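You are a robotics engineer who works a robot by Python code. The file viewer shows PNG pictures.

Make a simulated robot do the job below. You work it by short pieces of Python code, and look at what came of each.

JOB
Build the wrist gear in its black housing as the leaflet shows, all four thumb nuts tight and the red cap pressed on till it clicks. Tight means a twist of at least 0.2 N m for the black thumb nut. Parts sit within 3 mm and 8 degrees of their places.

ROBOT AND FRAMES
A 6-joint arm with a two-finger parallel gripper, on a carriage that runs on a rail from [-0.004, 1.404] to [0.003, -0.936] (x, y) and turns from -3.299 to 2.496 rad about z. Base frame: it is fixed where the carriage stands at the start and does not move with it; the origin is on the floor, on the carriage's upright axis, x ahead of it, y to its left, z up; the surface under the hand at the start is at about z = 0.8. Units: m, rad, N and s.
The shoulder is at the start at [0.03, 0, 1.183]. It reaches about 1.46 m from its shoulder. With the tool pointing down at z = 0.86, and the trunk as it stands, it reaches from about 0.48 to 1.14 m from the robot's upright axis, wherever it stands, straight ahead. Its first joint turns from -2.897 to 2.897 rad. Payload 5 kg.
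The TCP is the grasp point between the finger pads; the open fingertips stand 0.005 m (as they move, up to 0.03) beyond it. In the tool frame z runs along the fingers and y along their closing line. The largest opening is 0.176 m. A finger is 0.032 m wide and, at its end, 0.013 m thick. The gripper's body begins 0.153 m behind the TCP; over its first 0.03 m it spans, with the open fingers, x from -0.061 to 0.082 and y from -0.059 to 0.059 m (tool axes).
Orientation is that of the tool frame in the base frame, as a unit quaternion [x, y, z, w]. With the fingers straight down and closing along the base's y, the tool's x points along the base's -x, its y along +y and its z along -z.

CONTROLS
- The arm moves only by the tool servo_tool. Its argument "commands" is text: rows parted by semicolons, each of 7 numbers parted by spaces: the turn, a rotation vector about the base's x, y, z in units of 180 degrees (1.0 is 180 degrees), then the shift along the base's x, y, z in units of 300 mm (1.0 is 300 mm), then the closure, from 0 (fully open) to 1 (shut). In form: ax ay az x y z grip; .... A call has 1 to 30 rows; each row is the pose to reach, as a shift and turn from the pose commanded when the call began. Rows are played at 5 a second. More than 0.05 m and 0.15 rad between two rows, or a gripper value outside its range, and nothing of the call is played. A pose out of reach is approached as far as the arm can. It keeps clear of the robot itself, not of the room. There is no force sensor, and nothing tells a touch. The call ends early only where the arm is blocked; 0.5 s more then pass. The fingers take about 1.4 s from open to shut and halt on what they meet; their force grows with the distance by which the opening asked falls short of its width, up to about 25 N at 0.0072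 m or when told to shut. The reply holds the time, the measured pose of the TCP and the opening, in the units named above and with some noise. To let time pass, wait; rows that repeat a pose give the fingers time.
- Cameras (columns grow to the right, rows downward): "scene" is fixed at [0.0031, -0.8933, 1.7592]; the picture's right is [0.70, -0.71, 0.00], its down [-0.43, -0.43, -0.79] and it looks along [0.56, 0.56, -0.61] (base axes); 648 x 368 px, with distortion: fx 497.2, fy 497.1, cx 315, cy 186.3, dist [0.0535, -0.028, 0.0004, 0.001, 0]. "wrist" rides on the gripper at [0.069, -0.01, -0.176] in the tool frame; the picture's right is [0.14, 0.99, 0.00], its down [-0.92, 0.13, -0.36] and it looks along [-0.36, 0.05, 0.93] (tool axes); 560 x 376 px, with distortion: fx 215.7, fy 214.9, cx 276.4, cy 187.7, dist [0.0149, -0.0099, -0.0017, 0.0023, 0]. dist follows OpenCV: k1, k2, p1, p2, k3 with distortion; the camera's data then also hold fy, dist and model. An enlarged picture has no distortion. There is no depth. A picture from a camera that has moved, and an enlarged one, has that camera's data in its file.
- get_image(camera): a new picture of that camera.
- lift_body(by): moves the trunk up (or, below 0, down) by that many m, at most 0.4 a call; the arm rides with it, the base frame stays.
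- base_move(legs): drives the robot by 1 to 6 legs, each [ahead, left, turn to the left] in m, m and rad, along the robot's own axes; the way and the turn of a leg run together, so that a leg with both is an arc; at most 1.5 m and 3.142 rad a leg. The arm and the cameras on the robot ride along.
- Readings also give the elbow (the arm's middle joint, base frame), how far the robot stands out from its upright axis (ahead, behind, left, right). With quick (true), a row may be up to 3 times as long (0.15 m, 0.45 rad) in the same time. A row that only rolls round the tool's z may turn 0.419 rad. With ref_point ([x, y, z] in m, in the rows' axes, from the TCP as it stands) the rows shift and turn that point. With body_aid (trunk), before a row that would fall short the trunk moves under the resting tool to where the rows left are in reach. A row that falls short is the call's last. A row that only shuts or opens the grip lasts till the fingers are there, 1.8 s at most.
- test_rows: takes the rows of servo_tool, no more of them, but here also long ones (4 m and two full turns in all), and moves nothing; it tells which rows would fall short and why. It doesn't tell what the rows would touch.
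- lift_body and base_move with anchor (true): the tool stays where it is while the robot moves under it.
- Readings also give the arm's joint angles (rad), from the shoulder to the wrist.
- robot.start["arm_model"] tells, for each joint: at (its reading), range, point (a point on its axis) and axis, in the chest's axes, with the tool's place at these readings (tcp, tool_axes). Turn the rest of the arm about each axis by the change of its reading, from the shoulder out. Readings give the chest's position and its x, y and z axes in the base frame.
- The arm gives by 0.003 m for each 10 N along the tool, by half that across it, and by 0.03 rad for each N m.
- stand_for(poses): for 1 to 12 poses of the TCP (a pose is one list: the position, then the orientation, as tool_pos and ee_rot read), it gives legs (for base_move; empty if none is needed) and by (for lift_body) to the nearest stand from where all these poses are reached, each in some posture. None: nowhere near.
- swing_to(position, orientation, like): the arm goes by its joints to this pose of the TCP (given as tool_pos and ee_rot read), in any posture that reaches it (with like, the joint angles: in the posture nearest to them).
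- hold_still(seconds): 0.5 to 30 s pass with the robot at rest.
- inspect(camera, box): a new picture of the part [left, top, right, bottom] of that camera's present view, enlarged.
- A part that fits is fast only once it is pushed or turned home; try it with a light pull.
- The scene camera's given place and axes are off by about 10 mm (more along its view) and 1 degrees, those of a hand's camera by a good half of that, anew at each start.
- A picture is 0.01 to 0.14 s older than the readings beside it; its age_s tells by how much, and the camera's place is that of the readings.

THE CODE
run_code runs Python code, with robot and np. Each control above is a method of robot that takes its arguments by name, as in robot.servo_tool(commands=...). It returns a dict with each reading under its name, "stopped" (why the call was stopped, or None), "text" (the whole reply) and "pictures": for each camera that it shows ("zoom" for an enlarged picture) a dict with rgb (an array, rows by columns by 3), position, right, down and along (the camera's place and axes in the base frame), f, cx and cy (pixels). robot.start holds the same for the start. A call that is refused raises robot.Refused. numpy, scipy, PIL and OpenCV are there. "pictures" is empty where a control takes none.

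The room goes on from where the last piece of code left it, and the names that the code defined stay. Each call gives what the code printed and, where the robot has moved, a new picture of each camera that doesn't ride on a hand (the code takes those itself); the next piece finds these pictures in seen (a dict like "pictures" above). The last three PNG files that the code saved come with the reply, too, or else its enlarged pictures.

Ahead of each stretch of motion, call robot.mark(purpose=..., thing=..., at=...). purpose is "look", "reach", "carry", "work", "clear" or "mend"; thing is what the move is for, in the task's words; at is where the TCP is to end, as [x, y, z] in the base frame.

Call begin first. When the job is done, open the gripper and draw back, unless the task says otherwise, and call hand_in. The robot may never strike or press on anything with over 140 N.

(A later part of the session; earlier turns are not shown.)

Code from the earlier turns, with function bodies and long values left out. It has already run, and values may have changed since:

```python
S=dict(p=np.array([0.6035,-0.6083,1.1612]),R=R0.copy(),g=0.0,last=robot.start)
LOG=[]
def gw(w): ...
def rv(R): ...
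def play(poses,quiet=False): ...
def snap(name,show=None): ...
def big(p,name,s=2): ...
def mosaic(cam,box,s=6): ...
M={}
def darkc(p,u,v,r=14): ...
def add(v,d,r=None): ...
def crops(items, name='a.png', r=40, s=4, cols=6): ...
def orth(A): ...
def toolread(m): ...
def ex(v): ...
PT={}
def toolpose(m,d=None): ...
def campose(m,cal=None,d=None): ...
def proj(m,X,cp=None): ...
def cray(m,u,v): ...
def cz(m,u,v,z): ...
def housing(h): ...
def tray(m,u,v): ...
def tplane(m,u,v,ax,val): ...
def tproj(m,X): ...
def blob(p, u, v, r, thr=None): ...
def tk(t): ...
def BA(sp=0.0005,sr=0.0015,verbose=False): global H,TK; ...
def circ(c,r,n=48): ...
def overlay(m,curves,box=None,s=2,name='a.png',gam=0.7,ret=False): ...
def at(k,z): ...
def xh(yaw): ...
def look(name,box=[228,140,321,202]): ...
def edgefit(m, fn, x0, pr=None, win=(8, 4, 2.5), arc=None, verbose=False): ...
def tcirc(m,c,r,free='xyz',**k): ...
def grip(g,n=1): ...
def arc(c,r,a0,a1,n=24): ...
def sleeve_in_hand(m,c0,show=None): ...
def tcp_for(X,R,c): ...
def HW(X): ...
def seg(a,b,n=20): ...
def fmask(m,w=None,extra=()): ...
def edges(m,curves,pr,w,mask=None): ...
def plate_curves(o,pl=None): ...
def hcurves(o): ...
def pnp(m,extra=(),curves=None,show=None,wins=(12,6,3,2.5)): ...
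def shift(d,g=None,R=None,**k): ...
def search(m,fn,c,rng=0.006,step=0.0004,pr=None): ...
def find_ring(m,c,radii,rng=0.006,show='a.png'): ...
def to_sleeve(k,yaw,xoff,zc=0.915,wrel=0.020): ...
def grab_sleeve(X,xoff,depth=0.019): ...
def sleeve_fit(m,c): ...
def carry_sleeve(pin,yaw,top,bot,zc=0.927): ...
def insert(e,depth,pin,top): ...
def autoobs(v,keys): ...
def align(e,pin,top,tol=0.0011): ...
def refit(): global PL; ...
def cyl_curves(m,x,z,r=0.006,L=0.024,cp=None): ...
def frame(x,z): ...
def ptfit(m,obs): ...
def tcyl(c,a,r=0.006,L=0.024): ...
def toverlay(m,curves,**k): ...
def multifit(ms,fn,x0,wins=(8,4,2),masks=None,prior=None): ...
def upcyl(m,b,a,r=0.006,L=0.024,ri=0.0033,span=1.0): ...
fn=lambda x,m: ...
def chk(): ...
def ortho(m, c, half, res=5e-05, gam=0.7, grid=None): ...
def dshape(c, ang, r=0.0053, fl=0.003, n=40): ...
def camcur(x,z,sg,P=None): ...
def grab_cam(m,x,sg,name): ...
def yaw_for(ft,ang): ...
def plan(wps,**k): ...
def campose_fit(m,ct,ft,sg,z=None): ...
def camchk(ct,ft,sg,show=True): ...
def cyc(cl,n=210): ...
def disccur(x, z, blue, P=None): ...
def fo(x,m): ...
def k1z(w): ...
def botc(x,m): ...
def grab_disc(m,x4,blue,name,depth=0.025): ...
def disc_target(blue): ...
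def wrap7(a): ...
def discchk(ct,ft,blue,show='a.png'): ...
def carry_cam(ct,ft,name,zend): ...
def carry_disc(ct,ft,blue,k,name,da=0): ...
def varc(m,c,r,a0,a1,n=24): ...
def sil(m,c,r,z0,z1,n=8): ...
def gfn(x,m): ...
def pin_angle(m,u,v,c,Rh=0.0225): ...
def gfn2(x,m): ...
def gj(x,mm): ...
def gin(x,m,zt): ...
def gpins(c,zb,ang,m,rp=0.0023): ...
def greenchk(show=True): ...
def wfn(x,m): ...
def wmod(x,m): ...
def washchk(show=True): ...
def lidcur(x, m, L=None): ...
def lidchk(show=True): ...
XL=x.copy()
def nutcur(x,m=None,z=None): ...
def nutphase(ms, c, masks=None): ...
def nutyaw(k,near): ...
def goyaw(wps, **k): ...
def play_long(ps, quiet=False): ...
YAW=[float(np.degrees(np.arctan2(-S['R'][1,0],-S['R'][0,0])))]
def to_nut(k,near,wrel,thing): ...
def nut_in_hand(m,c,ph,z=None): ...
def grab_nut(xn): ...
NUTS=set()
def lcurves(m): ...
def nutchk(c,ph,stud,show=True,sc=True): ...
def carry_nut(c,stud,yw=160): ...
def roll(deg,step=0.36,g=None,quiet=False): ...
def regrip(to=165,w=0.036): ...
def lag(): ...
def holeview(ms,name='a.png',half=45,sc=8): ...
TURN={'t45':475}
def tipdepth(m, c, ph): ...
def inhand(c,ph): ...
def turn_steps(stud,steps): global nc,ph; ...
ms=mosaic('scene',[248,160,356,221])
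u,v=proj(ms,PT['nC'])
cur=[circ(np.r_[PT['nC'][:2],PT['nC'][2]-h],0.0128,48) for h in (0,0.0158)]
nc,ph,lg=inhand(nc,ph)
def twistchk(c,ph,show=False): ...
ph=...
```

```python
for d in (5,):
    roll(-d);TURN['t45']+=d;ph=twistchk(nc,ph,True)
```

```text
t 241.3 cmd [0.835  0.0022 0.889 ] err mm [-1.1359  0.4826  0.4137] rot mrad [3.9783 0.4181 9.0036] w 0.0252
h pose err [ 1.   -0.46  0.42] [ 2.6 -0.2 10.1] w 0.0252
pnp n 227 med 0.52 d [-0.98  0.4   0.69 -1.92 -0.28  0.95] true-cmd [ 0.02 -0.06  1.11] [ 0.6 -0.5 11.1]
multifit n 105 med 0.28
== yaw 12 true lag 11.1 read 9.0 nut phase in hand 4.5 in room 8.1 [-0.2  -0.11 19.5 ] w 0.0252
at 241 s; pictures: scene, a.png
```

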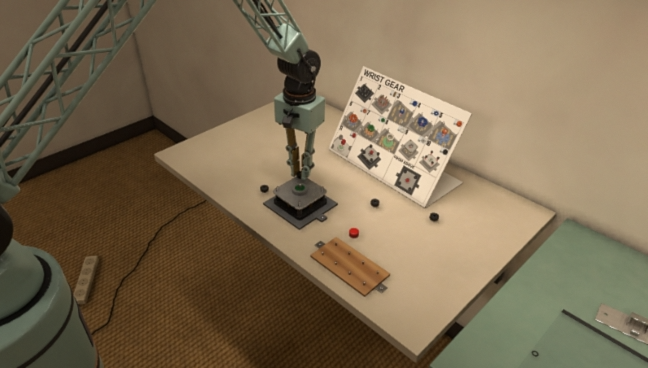

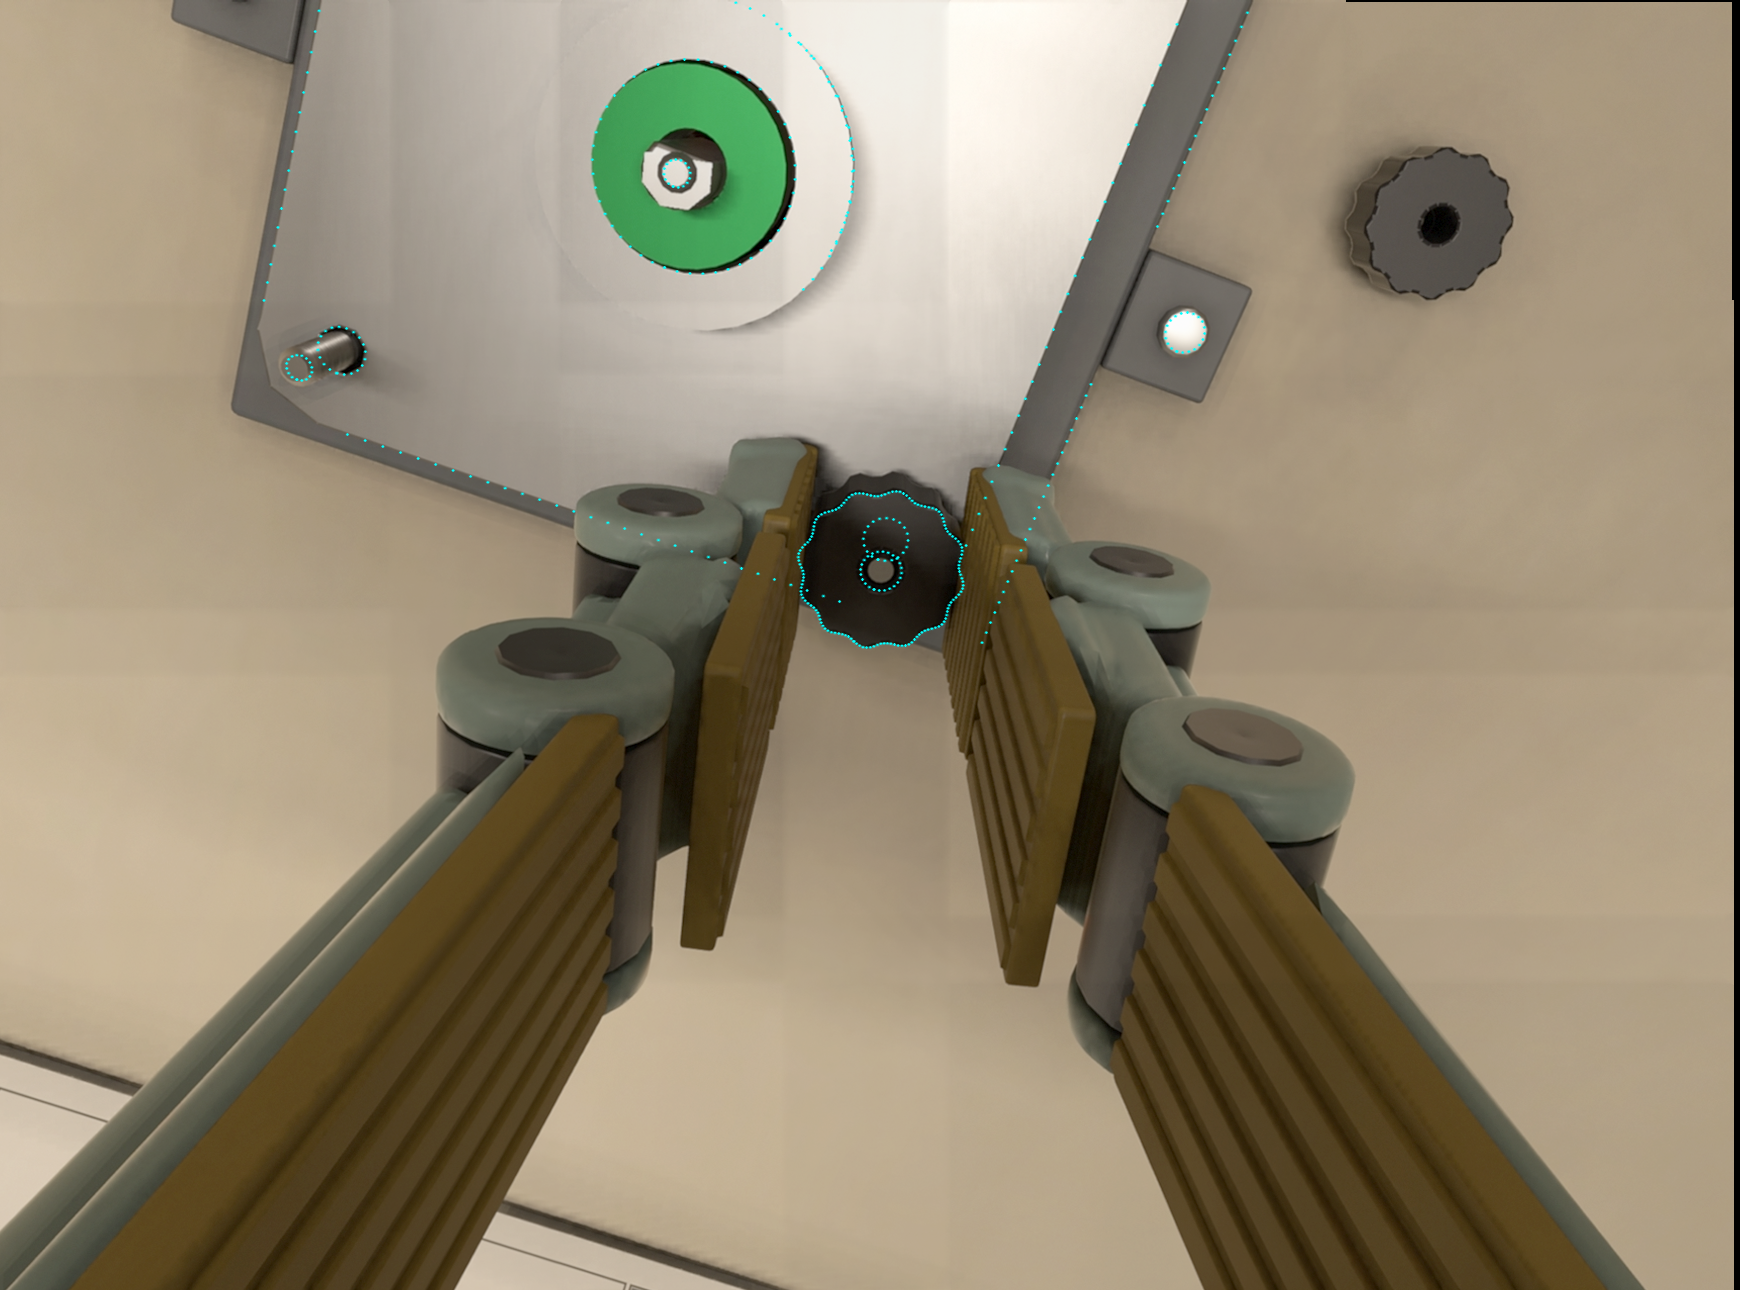

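```python
play([(S['p'],S['R'],gw(0.038))])
ph=twistchk(nc,ph,False);PHROOM={'t45':8.1}
xn,q=to_nut('nC',90,None,'black thumb nut')
```

```text
t 242.0 cmd [0.835  0.0022 0.889 ] err mm [ 0.5641 -0.2174 -0.7863] rot mrad [-2.6174  5.7608  1.0475] w 0.0383
h pose err [ 2.2  -1.3   0.17] [-2.   3.4  0.6] w 0.0383
pnp n 221 med 0.28 d [-1.2   0.21  1.46 -1.56  0.08  0.59] true-cmd [ 1.   -1.08  1.63] [-3.6  3.5  1.2]
multifit n 160 med 0.50
== yaw 12 true lag 1.2 read 1.0 nut phase in hand 3.7 in room 8.4 [ 0.72  1.21 19.5 ] w 0.0383
t 245.5 cmd [0.7541 0.0815 0.8586] err mm [-0.4255 -0.1177 -0.3212] rot mrad [-4.1339 -1.7052 -1.6921] w 0.0424
gn pose err [-0.64  0.43  0.7 ] [-0.9 -2.2 -1.3] w 0.0424
multifit n 154 med 0.65
[0.7539 0.0824 0.4031] [-0.1977  0.8482] 0.13649918892691967 3.563742574595437
at 245 s; pictures: scene, a.png
```

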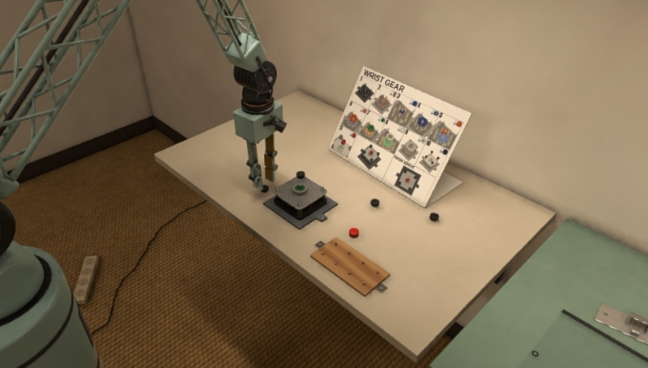

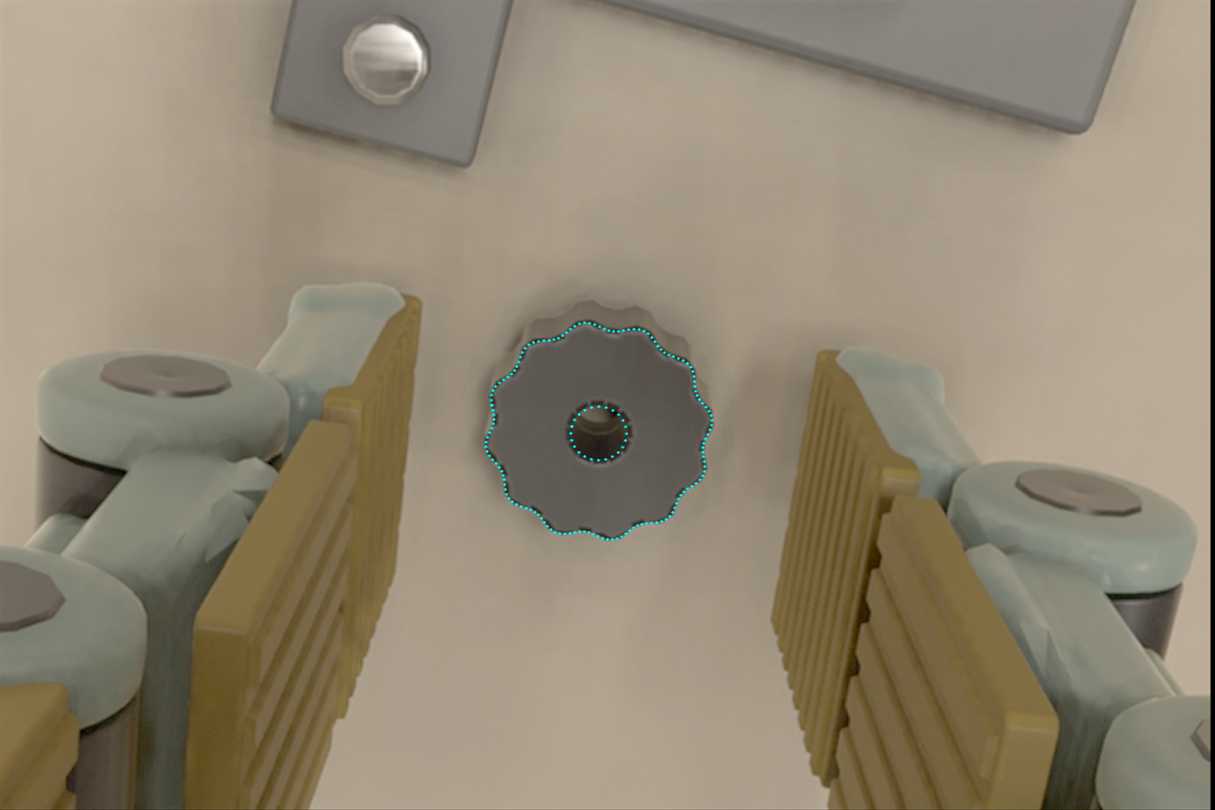

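```python
nc,ph=grab_nut(xn)
print('w',LOG[-1][5])
carry_nut(nc,'t135',yw=160)
e,c2,ph2=nutchk(nc,ph,'t135')
```

```text
t 246.8 cmd [0.7545 0.0819 0.8339] err mm [0.0738 0.8521 0.3813] rot mrad [-2.8214 -0.1964 -1.6921] w 0.0365
g pose err [-0.16  1.15  1.39] [-1.3 -1.7 -2.3] w 0.0365
multifit n 140 med 0.49
before closing [ 0.26  0.43 18.68]
t 247.6 cmd [0.7545 0.0819 0.8339] err mm [0.1738 0.8521 0.3813] rot mrad [-4.1339 -1.7052 -1.6921] w 0.0268
g pose err [-0.13  1.16  1.39] [-1.2 -1.9 -2.3] w 0.0268
multifit n 103 med 0.42
in hand [ 0.23 -0.21 18.68] 14.983567958256288
w 0.0268
t 250.7 cmd [0.7407 0.0022 0.9079] err mm [-0.6537 -0.4823 -0.4872] rot mrad [-0.6949 -3.9407 -4.9146] w 0.0268
h pose err [-1.87 -0.71  0.53] [ 0.5 -1.6 -1.2] w 0.0268
pnp n 91 med 0.33 d [ 0.44 -0.94 -1.18 -0.7   0.17 -0.6 ] true-cmd [-1.43 -1.66 -0.64] [-0.2 -1.5 -1.8]
multifit n 104 med 0.56
offset [-2.04 -1.16 18.52] in hand [ 0.37 -0.27 18.68] turned in hand -0.8
at 251 s; pictures: scene, c.png, a.png, b.png
```

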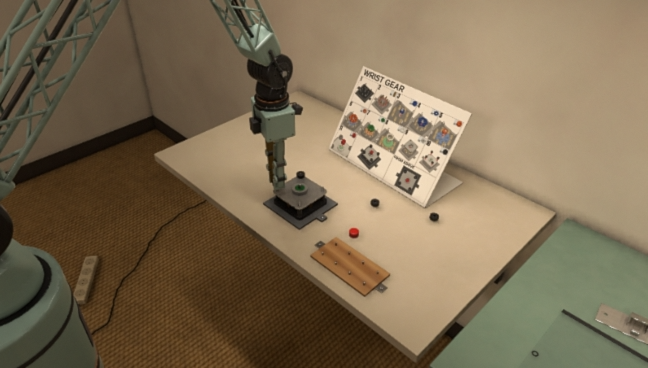

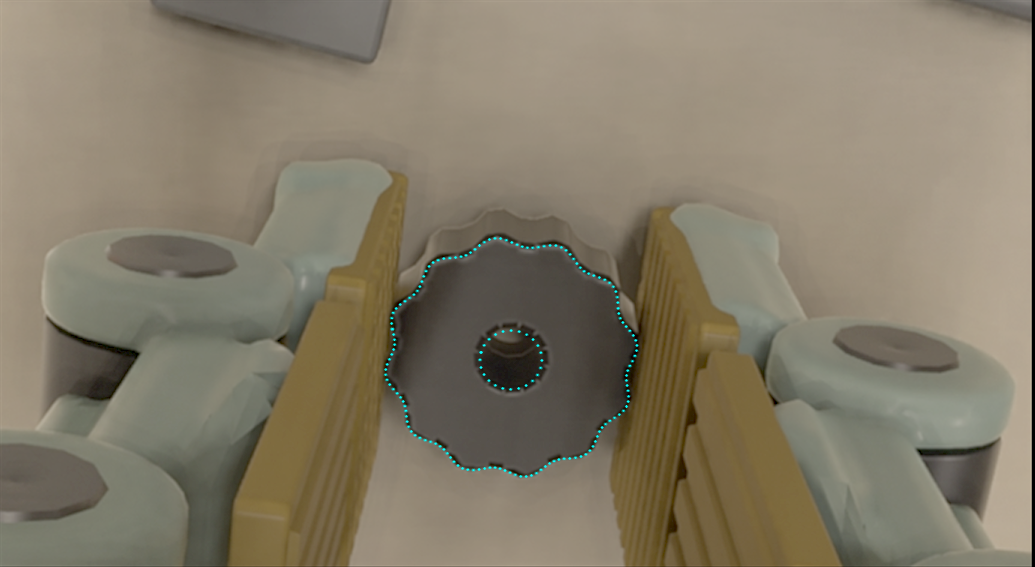

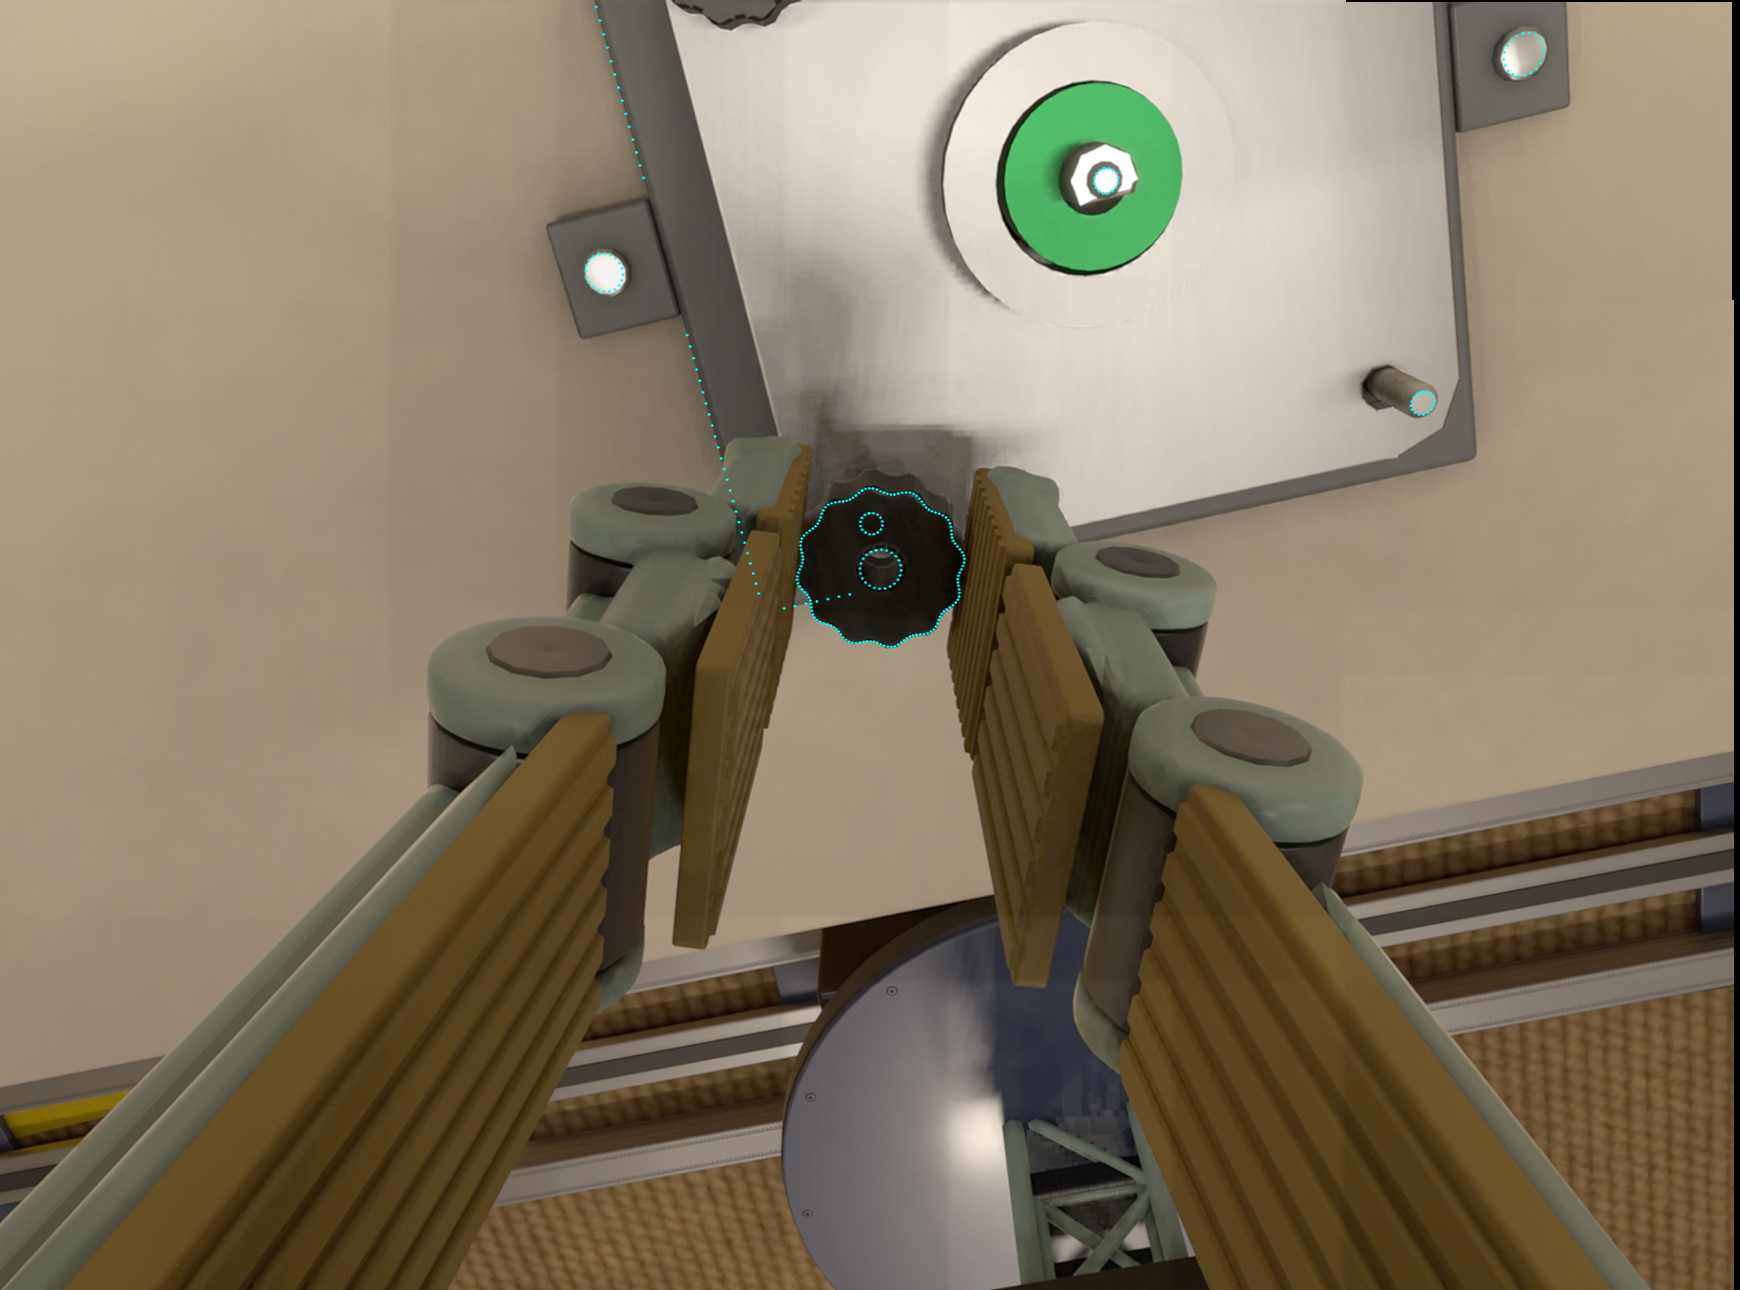

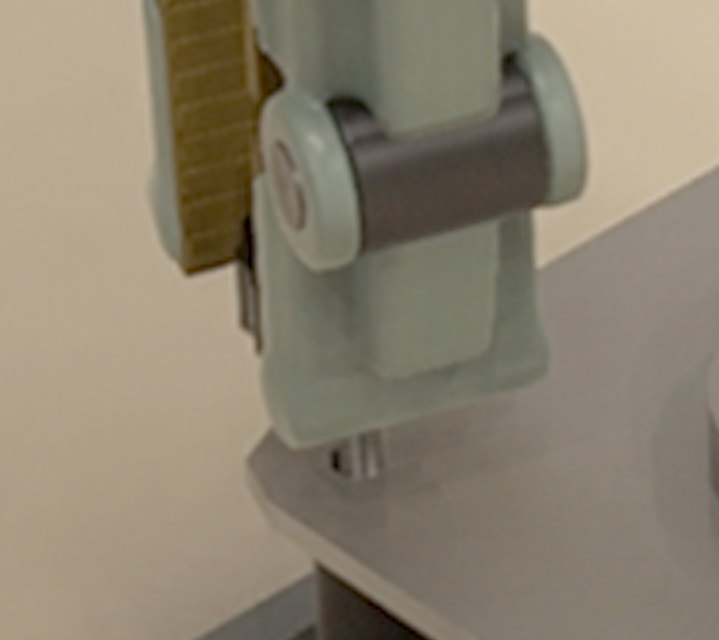

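```python
shift([-e[0],-e[1],-0.0024],v=0.02)
e,c2,ph2=nutchk(nc,ph,'t135',show=False,sc=False)
if np.linalg.norm(e[:2])<0.0009:
    shift([-e[0]*0.6,-e[1]*0.6,-0.005],v=0.02)
    e,c2,ph2=nutchk(nc,ph,'t135',show=False,sc=False)
holeview([M['h']])
```

```text
t 251.3 cmd [0.7427 0.0033 0.9055] err mm [-1.5923  0.0563 -2.2872] rot mrad [-2.3178 -1.6229 -4.9146] w 0.0268
h pose err [-0.41 -0.06  0.07] [-0.7 -0.8 -4.4] w 0.0268
pnp n 90 med 0.46 d [ 0.06 -1.42 -0.62 -0.48  0.14  0.13] true-cmd [-0.35 -1.48 -0.55] [-1.1 -0.7 -4.2]
multifit n 93 med 0.39
offset [ 0.98  0.1  16.21] in hand [ 0.32 -0.2  18.68] turned in hand -0.1
at 251 s; pictures: scene, a.png
```

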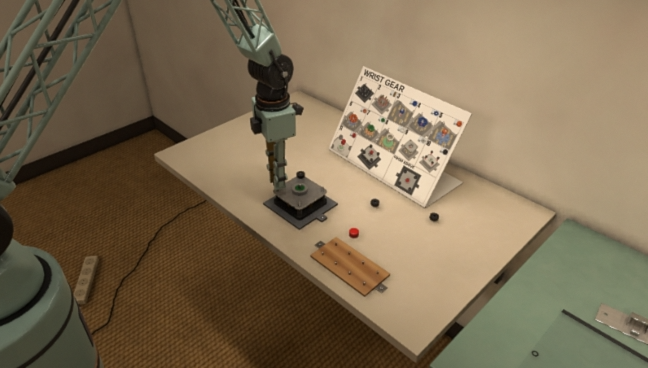

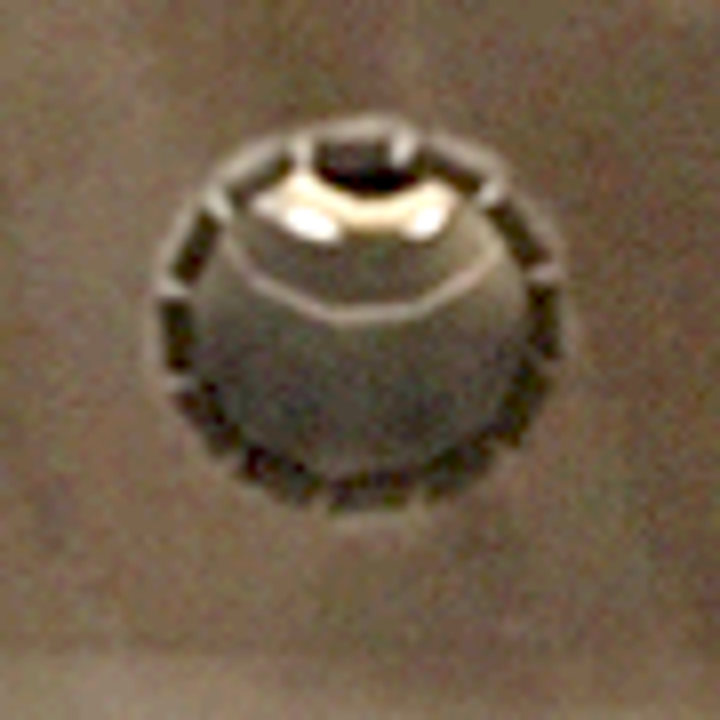

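```python
shift([-e[0]*0.6,-e[1]*0.6,-0.0055],v=0.02)
e,c2,ph2=nutchk(nc,ph,'t135',show=False,sc=False);M['h0']=M['h']
if e[2]<0.012 and np.linalg.norm(e[:2])<0.001:
    shift([0,0,-(e[2]-0.0012)],v=0.02)
    e,c2,ph2=nutchk(nc,ph,'t135',show=False,sc=False)
holeview([M['h0'],M['h']])
```

```text
t 252.1 cmd [0.7421 0.0033 0.9   ] err mm [-1.604   0.4192 -0.9872] rot mrad [-2.3178 -1.6229 -4.9146] w 0.0268
h pose err [-0.94  0.29  2.08] [-2.4 -1.8 -4.3] w 0.0268
pnp n 87 med 0.46 d [ 0.35 -1.03 -1.05 -0.58 -0.03 -0.  ] true-cmd [-0.59 -0.74  1.02] [-3.  -1.9 -4.3]
multifit n 101 med 0.51
offset [ 0.21  0.73 12.28] in hand [ 0.35 -0.2  18.68] turned in hand -0.2
at 252 s; pictures: scene, a.png
```

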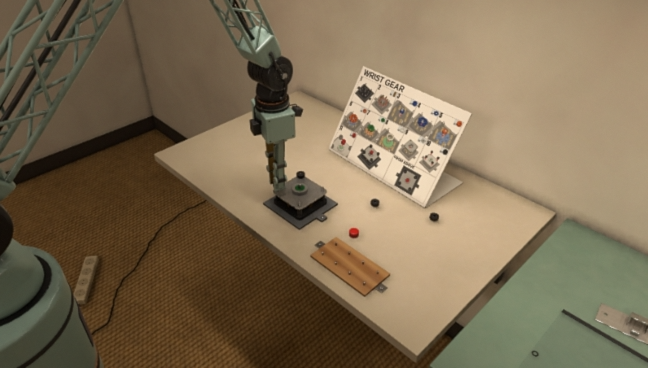

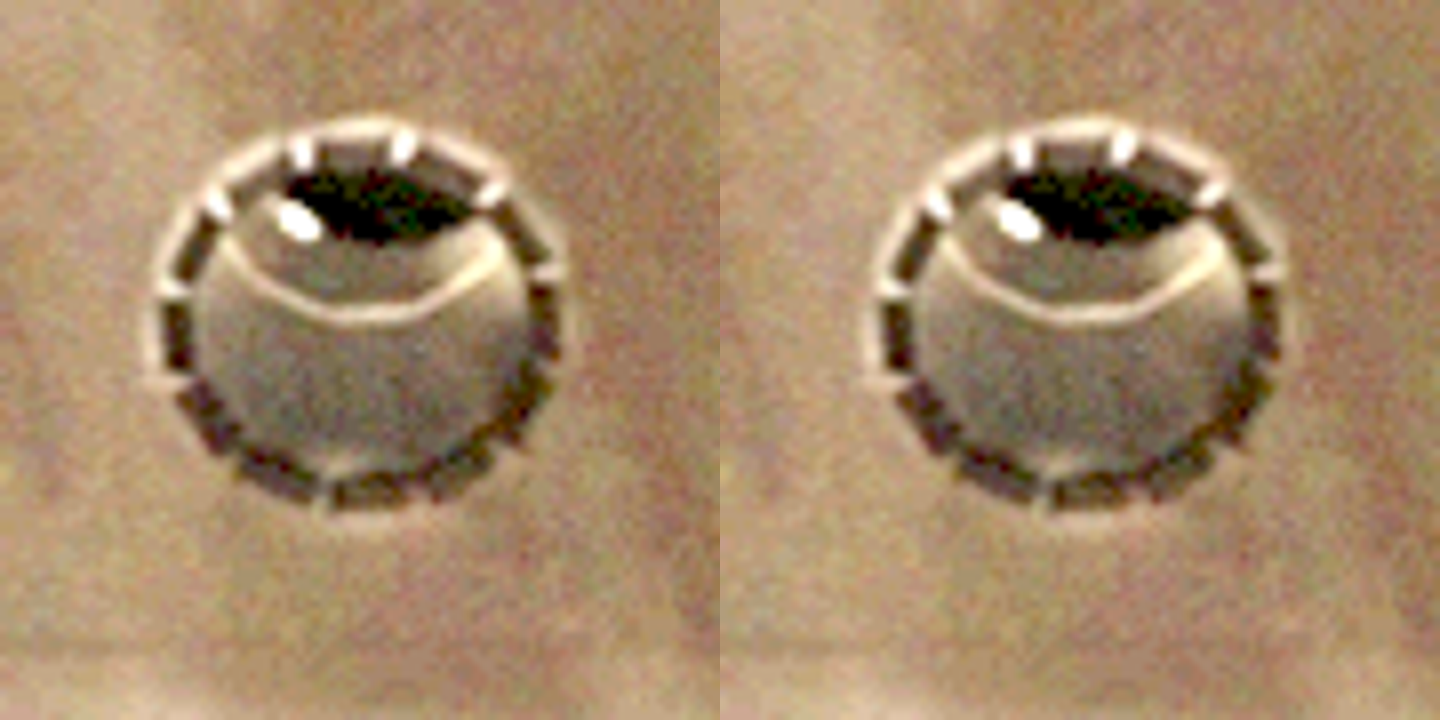

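```python
shift([-e[0]*0.5,-e[1]*0.7,-0.005],v=0.02)
e,c2,ph2=nutchk(nc,ph,'t135',show=False,sc=False);M['h0']=M['h']
if e[2]<0.0085 and np.linalg.norm(e[:2])<0.001:
    shift([0,0,0.8895-S['p'][2]],v=0.02)
    e,c2,ph2=nutchk(nc,ph,'t135',show=False,sc=False)
holeview([M['h0'],M['h']])
```

```text
t 253.1 cmd [0.742  0.0028 0.895 ] err mm [-0.4981  0.9324 -0.8872] rot mrad [-0.6949 -3.9407 -4.9146] w 0.0268
h pose err [-0.11  0.77 -0.9 ] [-1.5 -3.1 -4.3] w 0.0268
pnp n 86 med 0.34 d [-0.07 -1.34  0.89 -0.21  0.01  0.05] true-cmd [-0.17 -0.57 -0.01] [-1.7 -3.1 -4.3]
multifit n 100 med 0.49
offset [0.56 0.44 6.25] in hand [ 0.34 -0.23 18.68] turned in hand -0.4
t 254.1 cmd [0.742  0.0028 0.8895] err mm [-1.5981  0.1324  2.    ] rot mrad [-2.3171 -1.6225  3.3134] w 0.0268
h pose err [-1.28  0.15  2.27] [-0.1 -2.2  3.7] w 0.0268
pnp n 87 med 0.35 d [ 0.45 -1.19 -0.12 -0.3   0.27 -0.19] true-cmd [-0.83 -1.03  2.15] [-0.4 -2.   3.5]
multifit n 106 med 0.48
offset [-0.17  0.03  2.93] in hand [ 0.3  -0.23 18.68] turned in hand -0.7
at 254 s; pictures: scene, a.png
```

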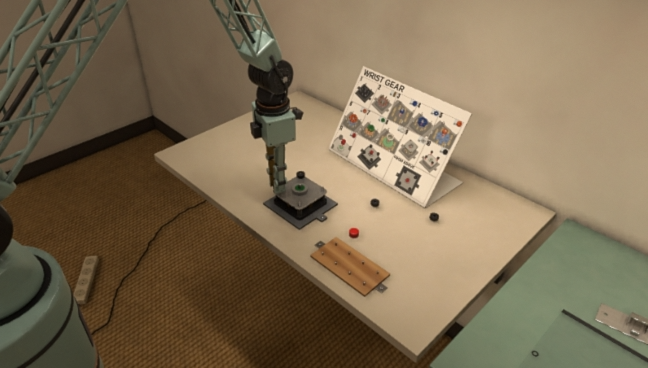

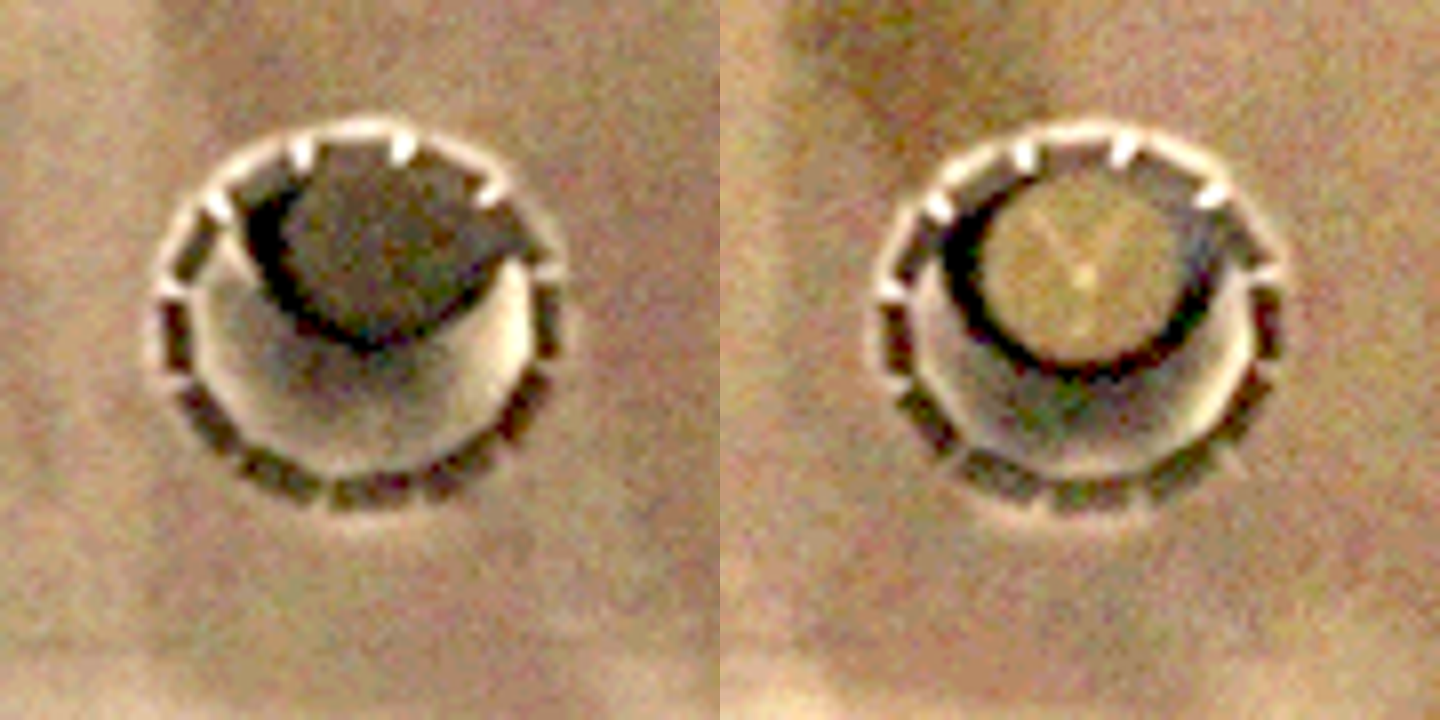

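```python
NUTS.add('t135');TURN['t135']=0
robot.mark(purpose='work',thing='black thumb nut',at=S['p'].tolist())
def regrip2(d,w=0.036):
    global ph,nc
    play([(S['p'],S['R'],gw(w))],quiet=True)
    roll(d,step=0.41,quiet=True)
    r=grip(1.0);ph=ph+np.radians(d)
    m=look('g',[220,140,335,203]);c2,ph2,x=nut_in_hand(m,nc,ph);print('regrip w',r['grip_width'],'phase %.1f (expected %.1f)'%(np.degrees(ph2)%30,np.degrees(ph)%30),(c2*1e3).round(2));ph=ph2
    return r['grip_width']
def stroke(stud,d):
    roll(-d,step=0.41);TURN[stud]+=d
ph=ph2
stroke('t135',320)
c2,ph2,lg=inhand(nc,ph);print('slip',np.degrees(ph2-ph),lg);ph=ph2;M['h1']=M['g']
holeview([M['h'],M['h1']])
```

```text
t 258.8 cmd [0.742  0.0028 0.8895] err mm [-0.2981  0.6324 -0.1   ] rot mrad [ 1.6228  2.3175 -5.2841] w 0.0268
g pose err [-2.06 -1.66  0.64] [-1.4  4.3 -5.1] w 0.0268
multifit n 106 med 0.39
slip 0.6830546845956533 -5.0932427626501875
at 259 s; pictures: scene, a.png
```

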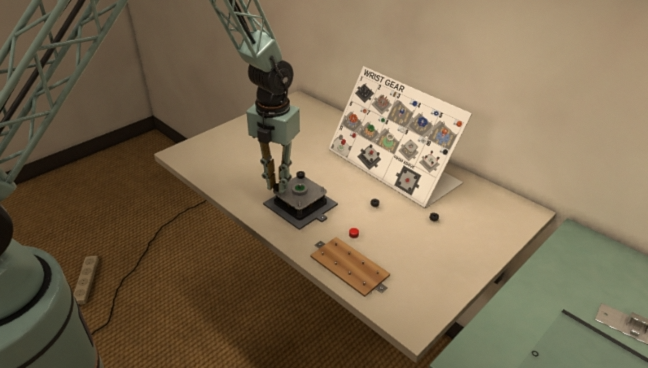

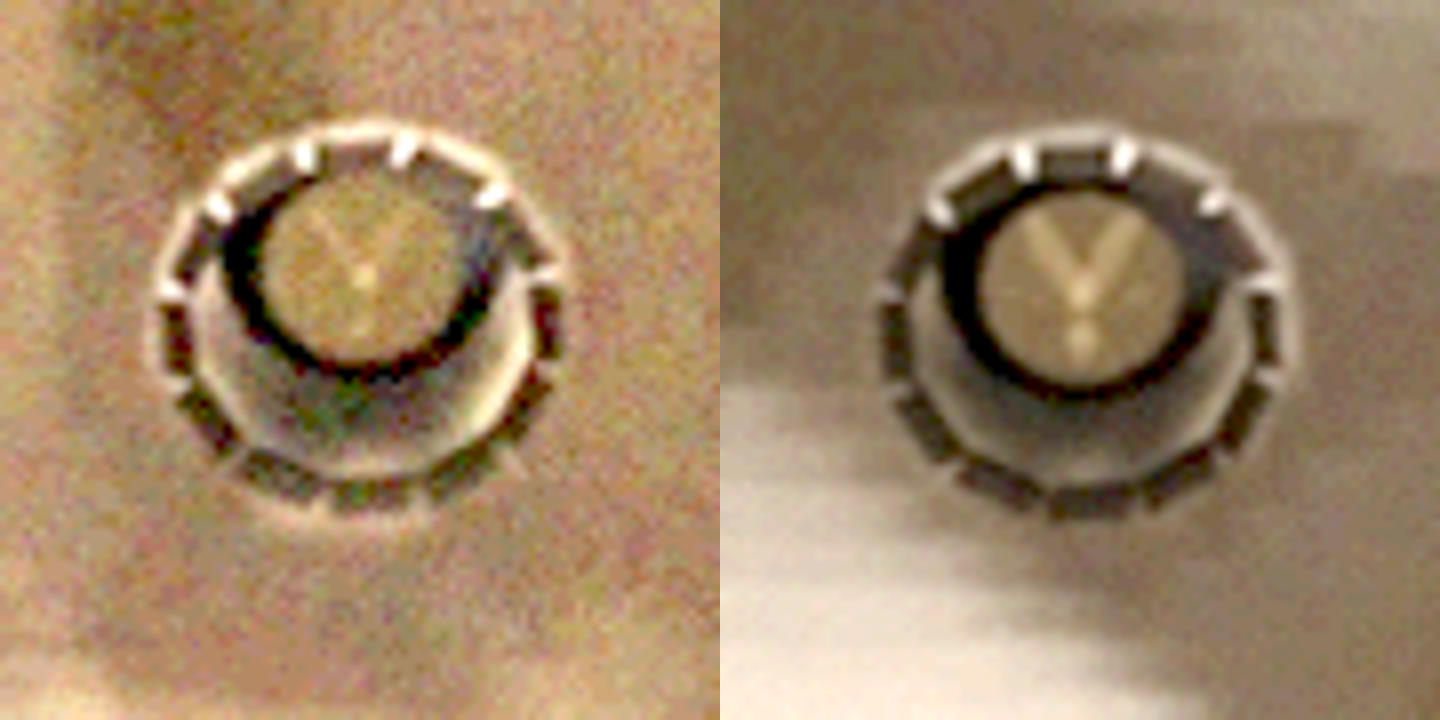

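```python
def run_down(stud,upto=1255):
    global ph
    first=True;w=LOG[-1][5]
    while TURN[stud]<upto-20:
        off=(np.degrees(ph)-3.7)%15
        off=off-15 if off>7.5 else off
        d=315-off if w<0.0256 else 300-off
        if YAW[0]+d>165: d-=45
        w=regrip2(d);nc[2]+=0.0008
        stroke(stud,min(YAW[0]+160,upto-TURN[stud]))
        c2,ph2,lg=inhand(nc,ph);sl=np.degrees(ph2-ph);print('== total',TURN[stud],'slip %.1f lag %.1f'%(sl,lg));ph=ph2
        if abs(sl)>3 or lg>7: break
    return w
nc[2]=0.0178
w=run_down('t135')
holeview([M['h1'],M['g']])
```

```text
t 264.9 cmd [0.742  0.0028 0.8895] err mm [-0.5981 -0.0676 -0.5   ] rot mrad [-6.3249 -0.0328 -1.5155] w 0.0267
g pose err [-1.04  0.92 -0.06] [-0.6  0.5  1.7] w 0.0267
multifit n 90 med 0.42
regrip w 0.0267 phase 18.9 (expected 18.7) [ 0.24 -0.23 17.8 ]
t 269.5 cmd [0.742  0.0028 0.8895] err mm [ 0.4019 -0.3676 -0.9   ] rot mrad [-0.3473  1.9695 -1.3433] w 0.0267
g pose err [-1.15  0.14 -0.54] [-2.3  2.5  0.6] w 0.0267
multifit n 93 med 0.49
== total 623.7242960236354 slip -0.5 lag 0.6
t 275.4 cmd [0.742  0.0028 0.8895] err mm [-1.1981  0.6324  0.3   ] rot mrad [0.6798 1.8805 2.1513] w 0.0247
g pose err [-1.03 -0.23 -0.23] [0.4 0.5 2.5] w 0.0247
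multifit n 78 med 0.32
regrip w 0.0247 phase 19.1 (expected 18.7) [ 0.42 -0.18 18.6 ]
t 280.5 cmd [0.742  0.0028 0.8895] err mm [-0.7981  0.1324 -1.4   ] rot mrad [ 1.9695  0.3473 -1.3433] w 0.0247
g pose err [-2.03 -0.84  0.16] [ 1.   5.9 -1.7] w 0.0247
multifit n 80 med 0.42
== total 923.9774126985913 slip -0.3 lag -1.7
t 287.3 cmd [0.742  0.0028 0.8895] err mm [-0.1981  0.2324 -1.6   ] rot mrad [-1.0831  4.3382  6.6963] w 0.0252
g pose err [-1.42  0.99 -0.11] [2.6 6.1 5.5] w 0.0252
multifit n 85 med 0.35
regrip w 0.0252 phase 4.0 (expected 3.7) [ 0.13 -0.16 19.4 ]
t 292.8 cmd [0.742  0.0028 0.8895] err mm [-0.3981  0.3324 -1.9   ] rot mrad [-1.042   5.9094 -3.3134] w 0.025
g pose err [-1.48 -0.79 -0.53] [-1.5  6.2 -1.8] w 0.025
multifit n 92 med 0.55
== total 1238.8840908157874 slip -0.1 lag -1.8
at 293 s; pictures: scene, a.png
```

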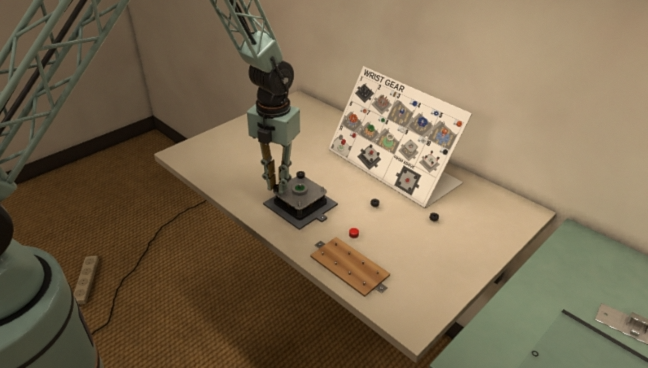

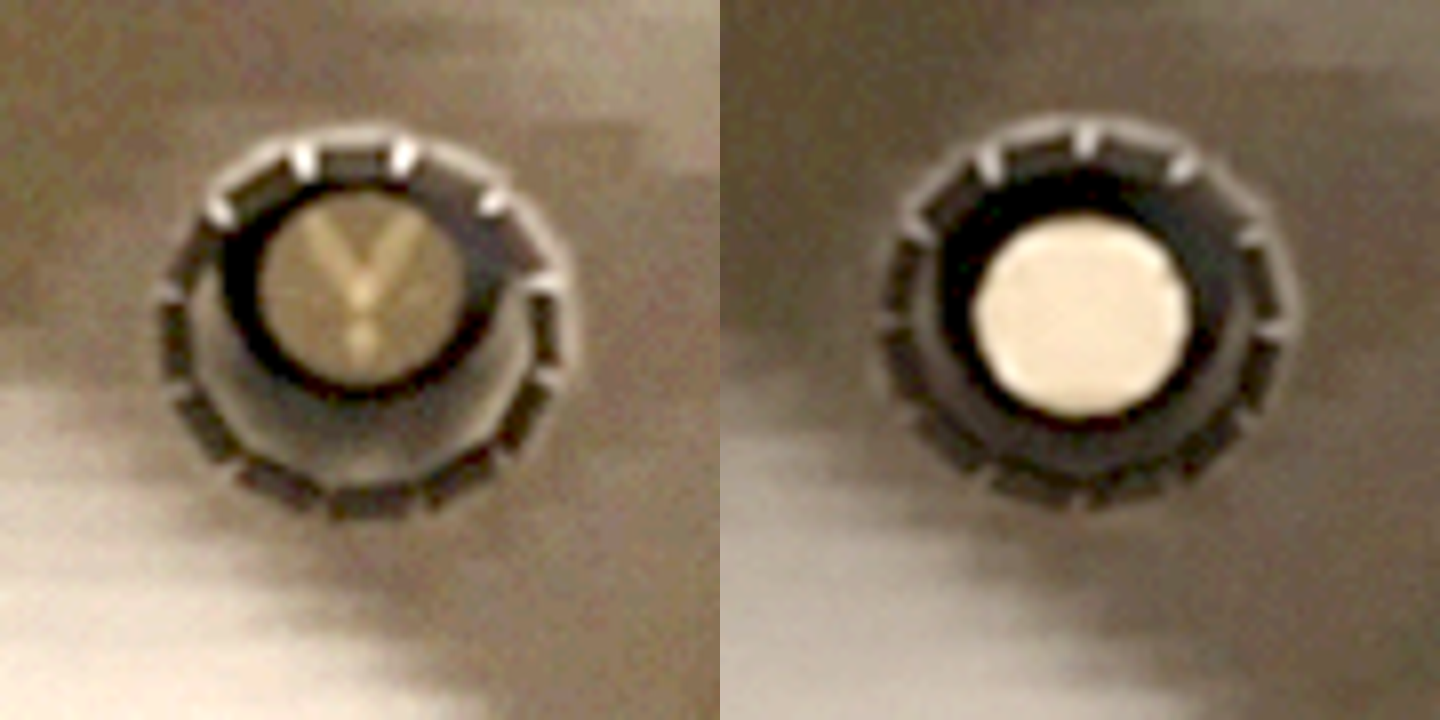

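```python
def twistchk(c,ph,show=False):
    m=look('h',[130,85,420,300]);cur=lcurves(m)+lidcur(XL,m);p,R=pnp(m,extra=[circ(c+[0,0,h],0.015) for h in (0,0.016)],curves=cur)
    c2,ph2,x=nut_in_hand(m,c,ph);f=R@np.array([np.cos(ph2),np.sin(ph2),0]);a=np.degrees(np.arctan2(f[1],f[0]))%30
    lg=rv(R@m['cR'].T)[2]*1e3;LAG[0]=(lg+lag()[0])/2;LAG[1]=a
    print('== yaw %.0f'%YAW[0],'true lag %.1f read %.1f'%(lg,lag()[0]),'nut phase in hand %.1f in room %.1f'%(np.degrees(ph2)%30,a),(c2*1e3).round(2),'w',m['w'])
    if show: overlay(m,cur+nutcur(x),None,1,'a.png')
    return ph2
LAG=[0,0]
def tighten(stud,marks=(1410,1436,1449)):
    global ph
    for t in marks:
        stroke(stud,t-TURN[stud]);p2=twistchk(nc,ph);sl=np.degrees(p2-ph);ph=p2;print('total',round(TURN[stud]),'slip %.1f'%sl)
        if LAG[0]>4 or abs(sl)>3: break
off=(np.degrees(ph)-3.7+7.5)%15-7.5
w=regrip2(270-off);nc[2]=0.0200
tighten('t135')
holeview([M['g'],M['h']])
```

```text
t 299.1 cmd [0.742  0.0028 0.8895] err mm [-0.0981  0.5324 -0.3   ] rot mrad [-4.421   0.6633  5.316 ] w 0.0253
g pose err [ 0.19  0.86 -0.64] [-2.3  2.4  3.9] w 0.0253
multifit n 92 med 0.30
regrip w 0.0253 phase 4.3 (expected 3.7) [ 0.06 -0.13 20.2 ]
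t 302.2 cmd [0.742  0.0028 0.8895] err mm [-0.1981  0.4324 -0.7   ] rot mrad [-1.7208  1.0199 -0.4741] w 0.0249
h pose err [ 0.69 -2.26 -0.14] [-2.2 -0.3  0.1] w 0.0249
pnp n 123 med 0.58 d [-0.52  0.79  0.11 -0.65 -0.1  -0.07] true-cmd [ 0.17 -1.47 -0.03] [-2.8 -0.4  0. ]
multifit n 87 med 0.46
== yaw -61 true lag 0.0 read -0.5 nut phase in hand 4.6 in room 24.1 [ 0.19 -0.06 20.  ] w 0.0249
total 1410 slip 0.3
t 303.2 cmd [0.742  0.0028 0.8895] err mm [-0.1981  0.4324 -0.8   ] rot mrad [-1.3804 -1.4468  1.1439] w 0.0249
h pose err [ 0.59 -2.52  0.51] [-3.   1.9  3.9] w 0.0249
pnp n 83 med 0.49 d [-0.4  -0.48 -1.13  0.39  0.21 -0.54] true-cmd [ 0.19 -3.   -0.62] [-2.6  2.1  3.4]
multifit n 85 med 0.32
== yaw -87 true lag 3.4 read 1.1 nut phase in hand 4.2 in room 28.7 [ 0.16 -0.13 20.  ] w 0.0249
total 1436 slip -0.4
t 303.7 cmd [0.742  0.0028 0.8895] err mm [-0.0981  0.4324 -0.8   ] rot mrad [1.5352 1.2811 2.988 ] w 0.0249
h pose err [-0.75 -1.54 -1.78] [-1.3  2.7  6.4] w 0.0249
pnp n 115 med 0.33 d [ 0.69 -1.5   0.83  0.32 -0.42 -0.48] true-cmd [-0.06 -3.04 -0.95] [-1.   2.2  5.9]
multifit n 79 med 0.35
== yaw -100 true lag 5.9 read 3.0 nut phase in hand 4.3 in room 15.7 [ 0.18 -0.1  20.  ] w 0.0249
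total 1449 slip 0.1
at 304 s; pictures: scene, a.png
```

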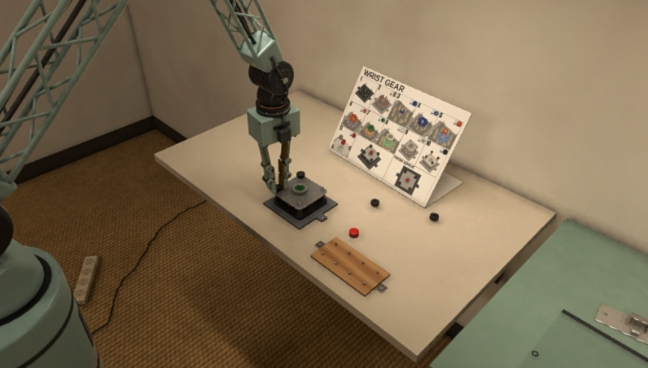

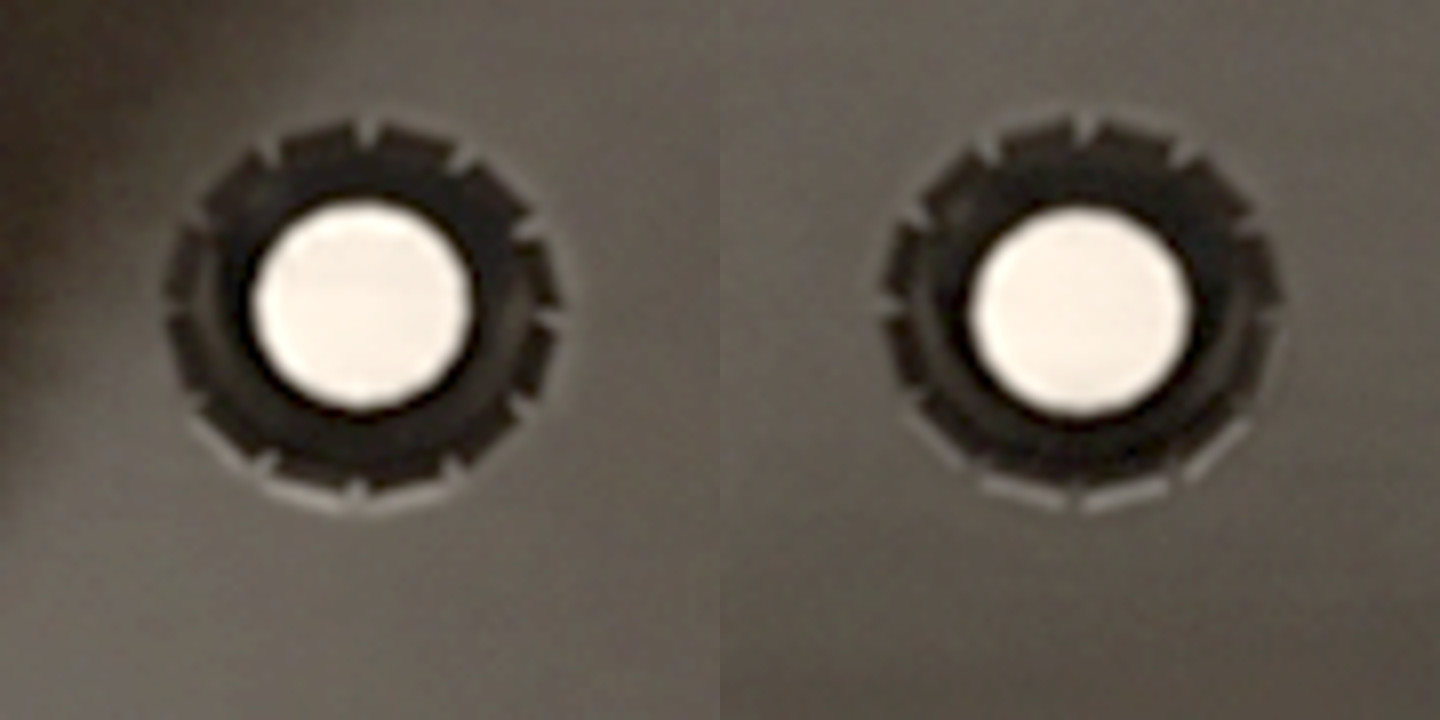

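```python
stroke('t135',7);ph=twistchk(nc,ph,True);print(TURN,PT['t135'])
```

```text
t 304.3 cmd [0.742  0.0028 0.8895] err mm [-0.0981  0.4324 -0.8   ] rot mrad [-1.186   1.6119  6.7276] w 0.0249
h pose err [ 0.03 -1.82 -1.2 ] [-2.2  2.1 10.5] w 0.0249
pnp n 139 med 0.23 d [-0.1  -0.99  1.26 -0.22 -0.13 -1.01] true-cmd [-0.07 -2.8   0.07] [-2.4  2.   9.5]
multifit n 70 med 0.25
== yaw -107 true lag 9.5 read 6.7 nut phase in hand 3.9 in room 9.4 [ 0.17 -0.17 20.  ] w 0.0249
{'t45': 1468, 't135': np.float64(1456.0)} [0.7417 0.0018 0.8694]
at 304 s; pictures: scene, a.png
```

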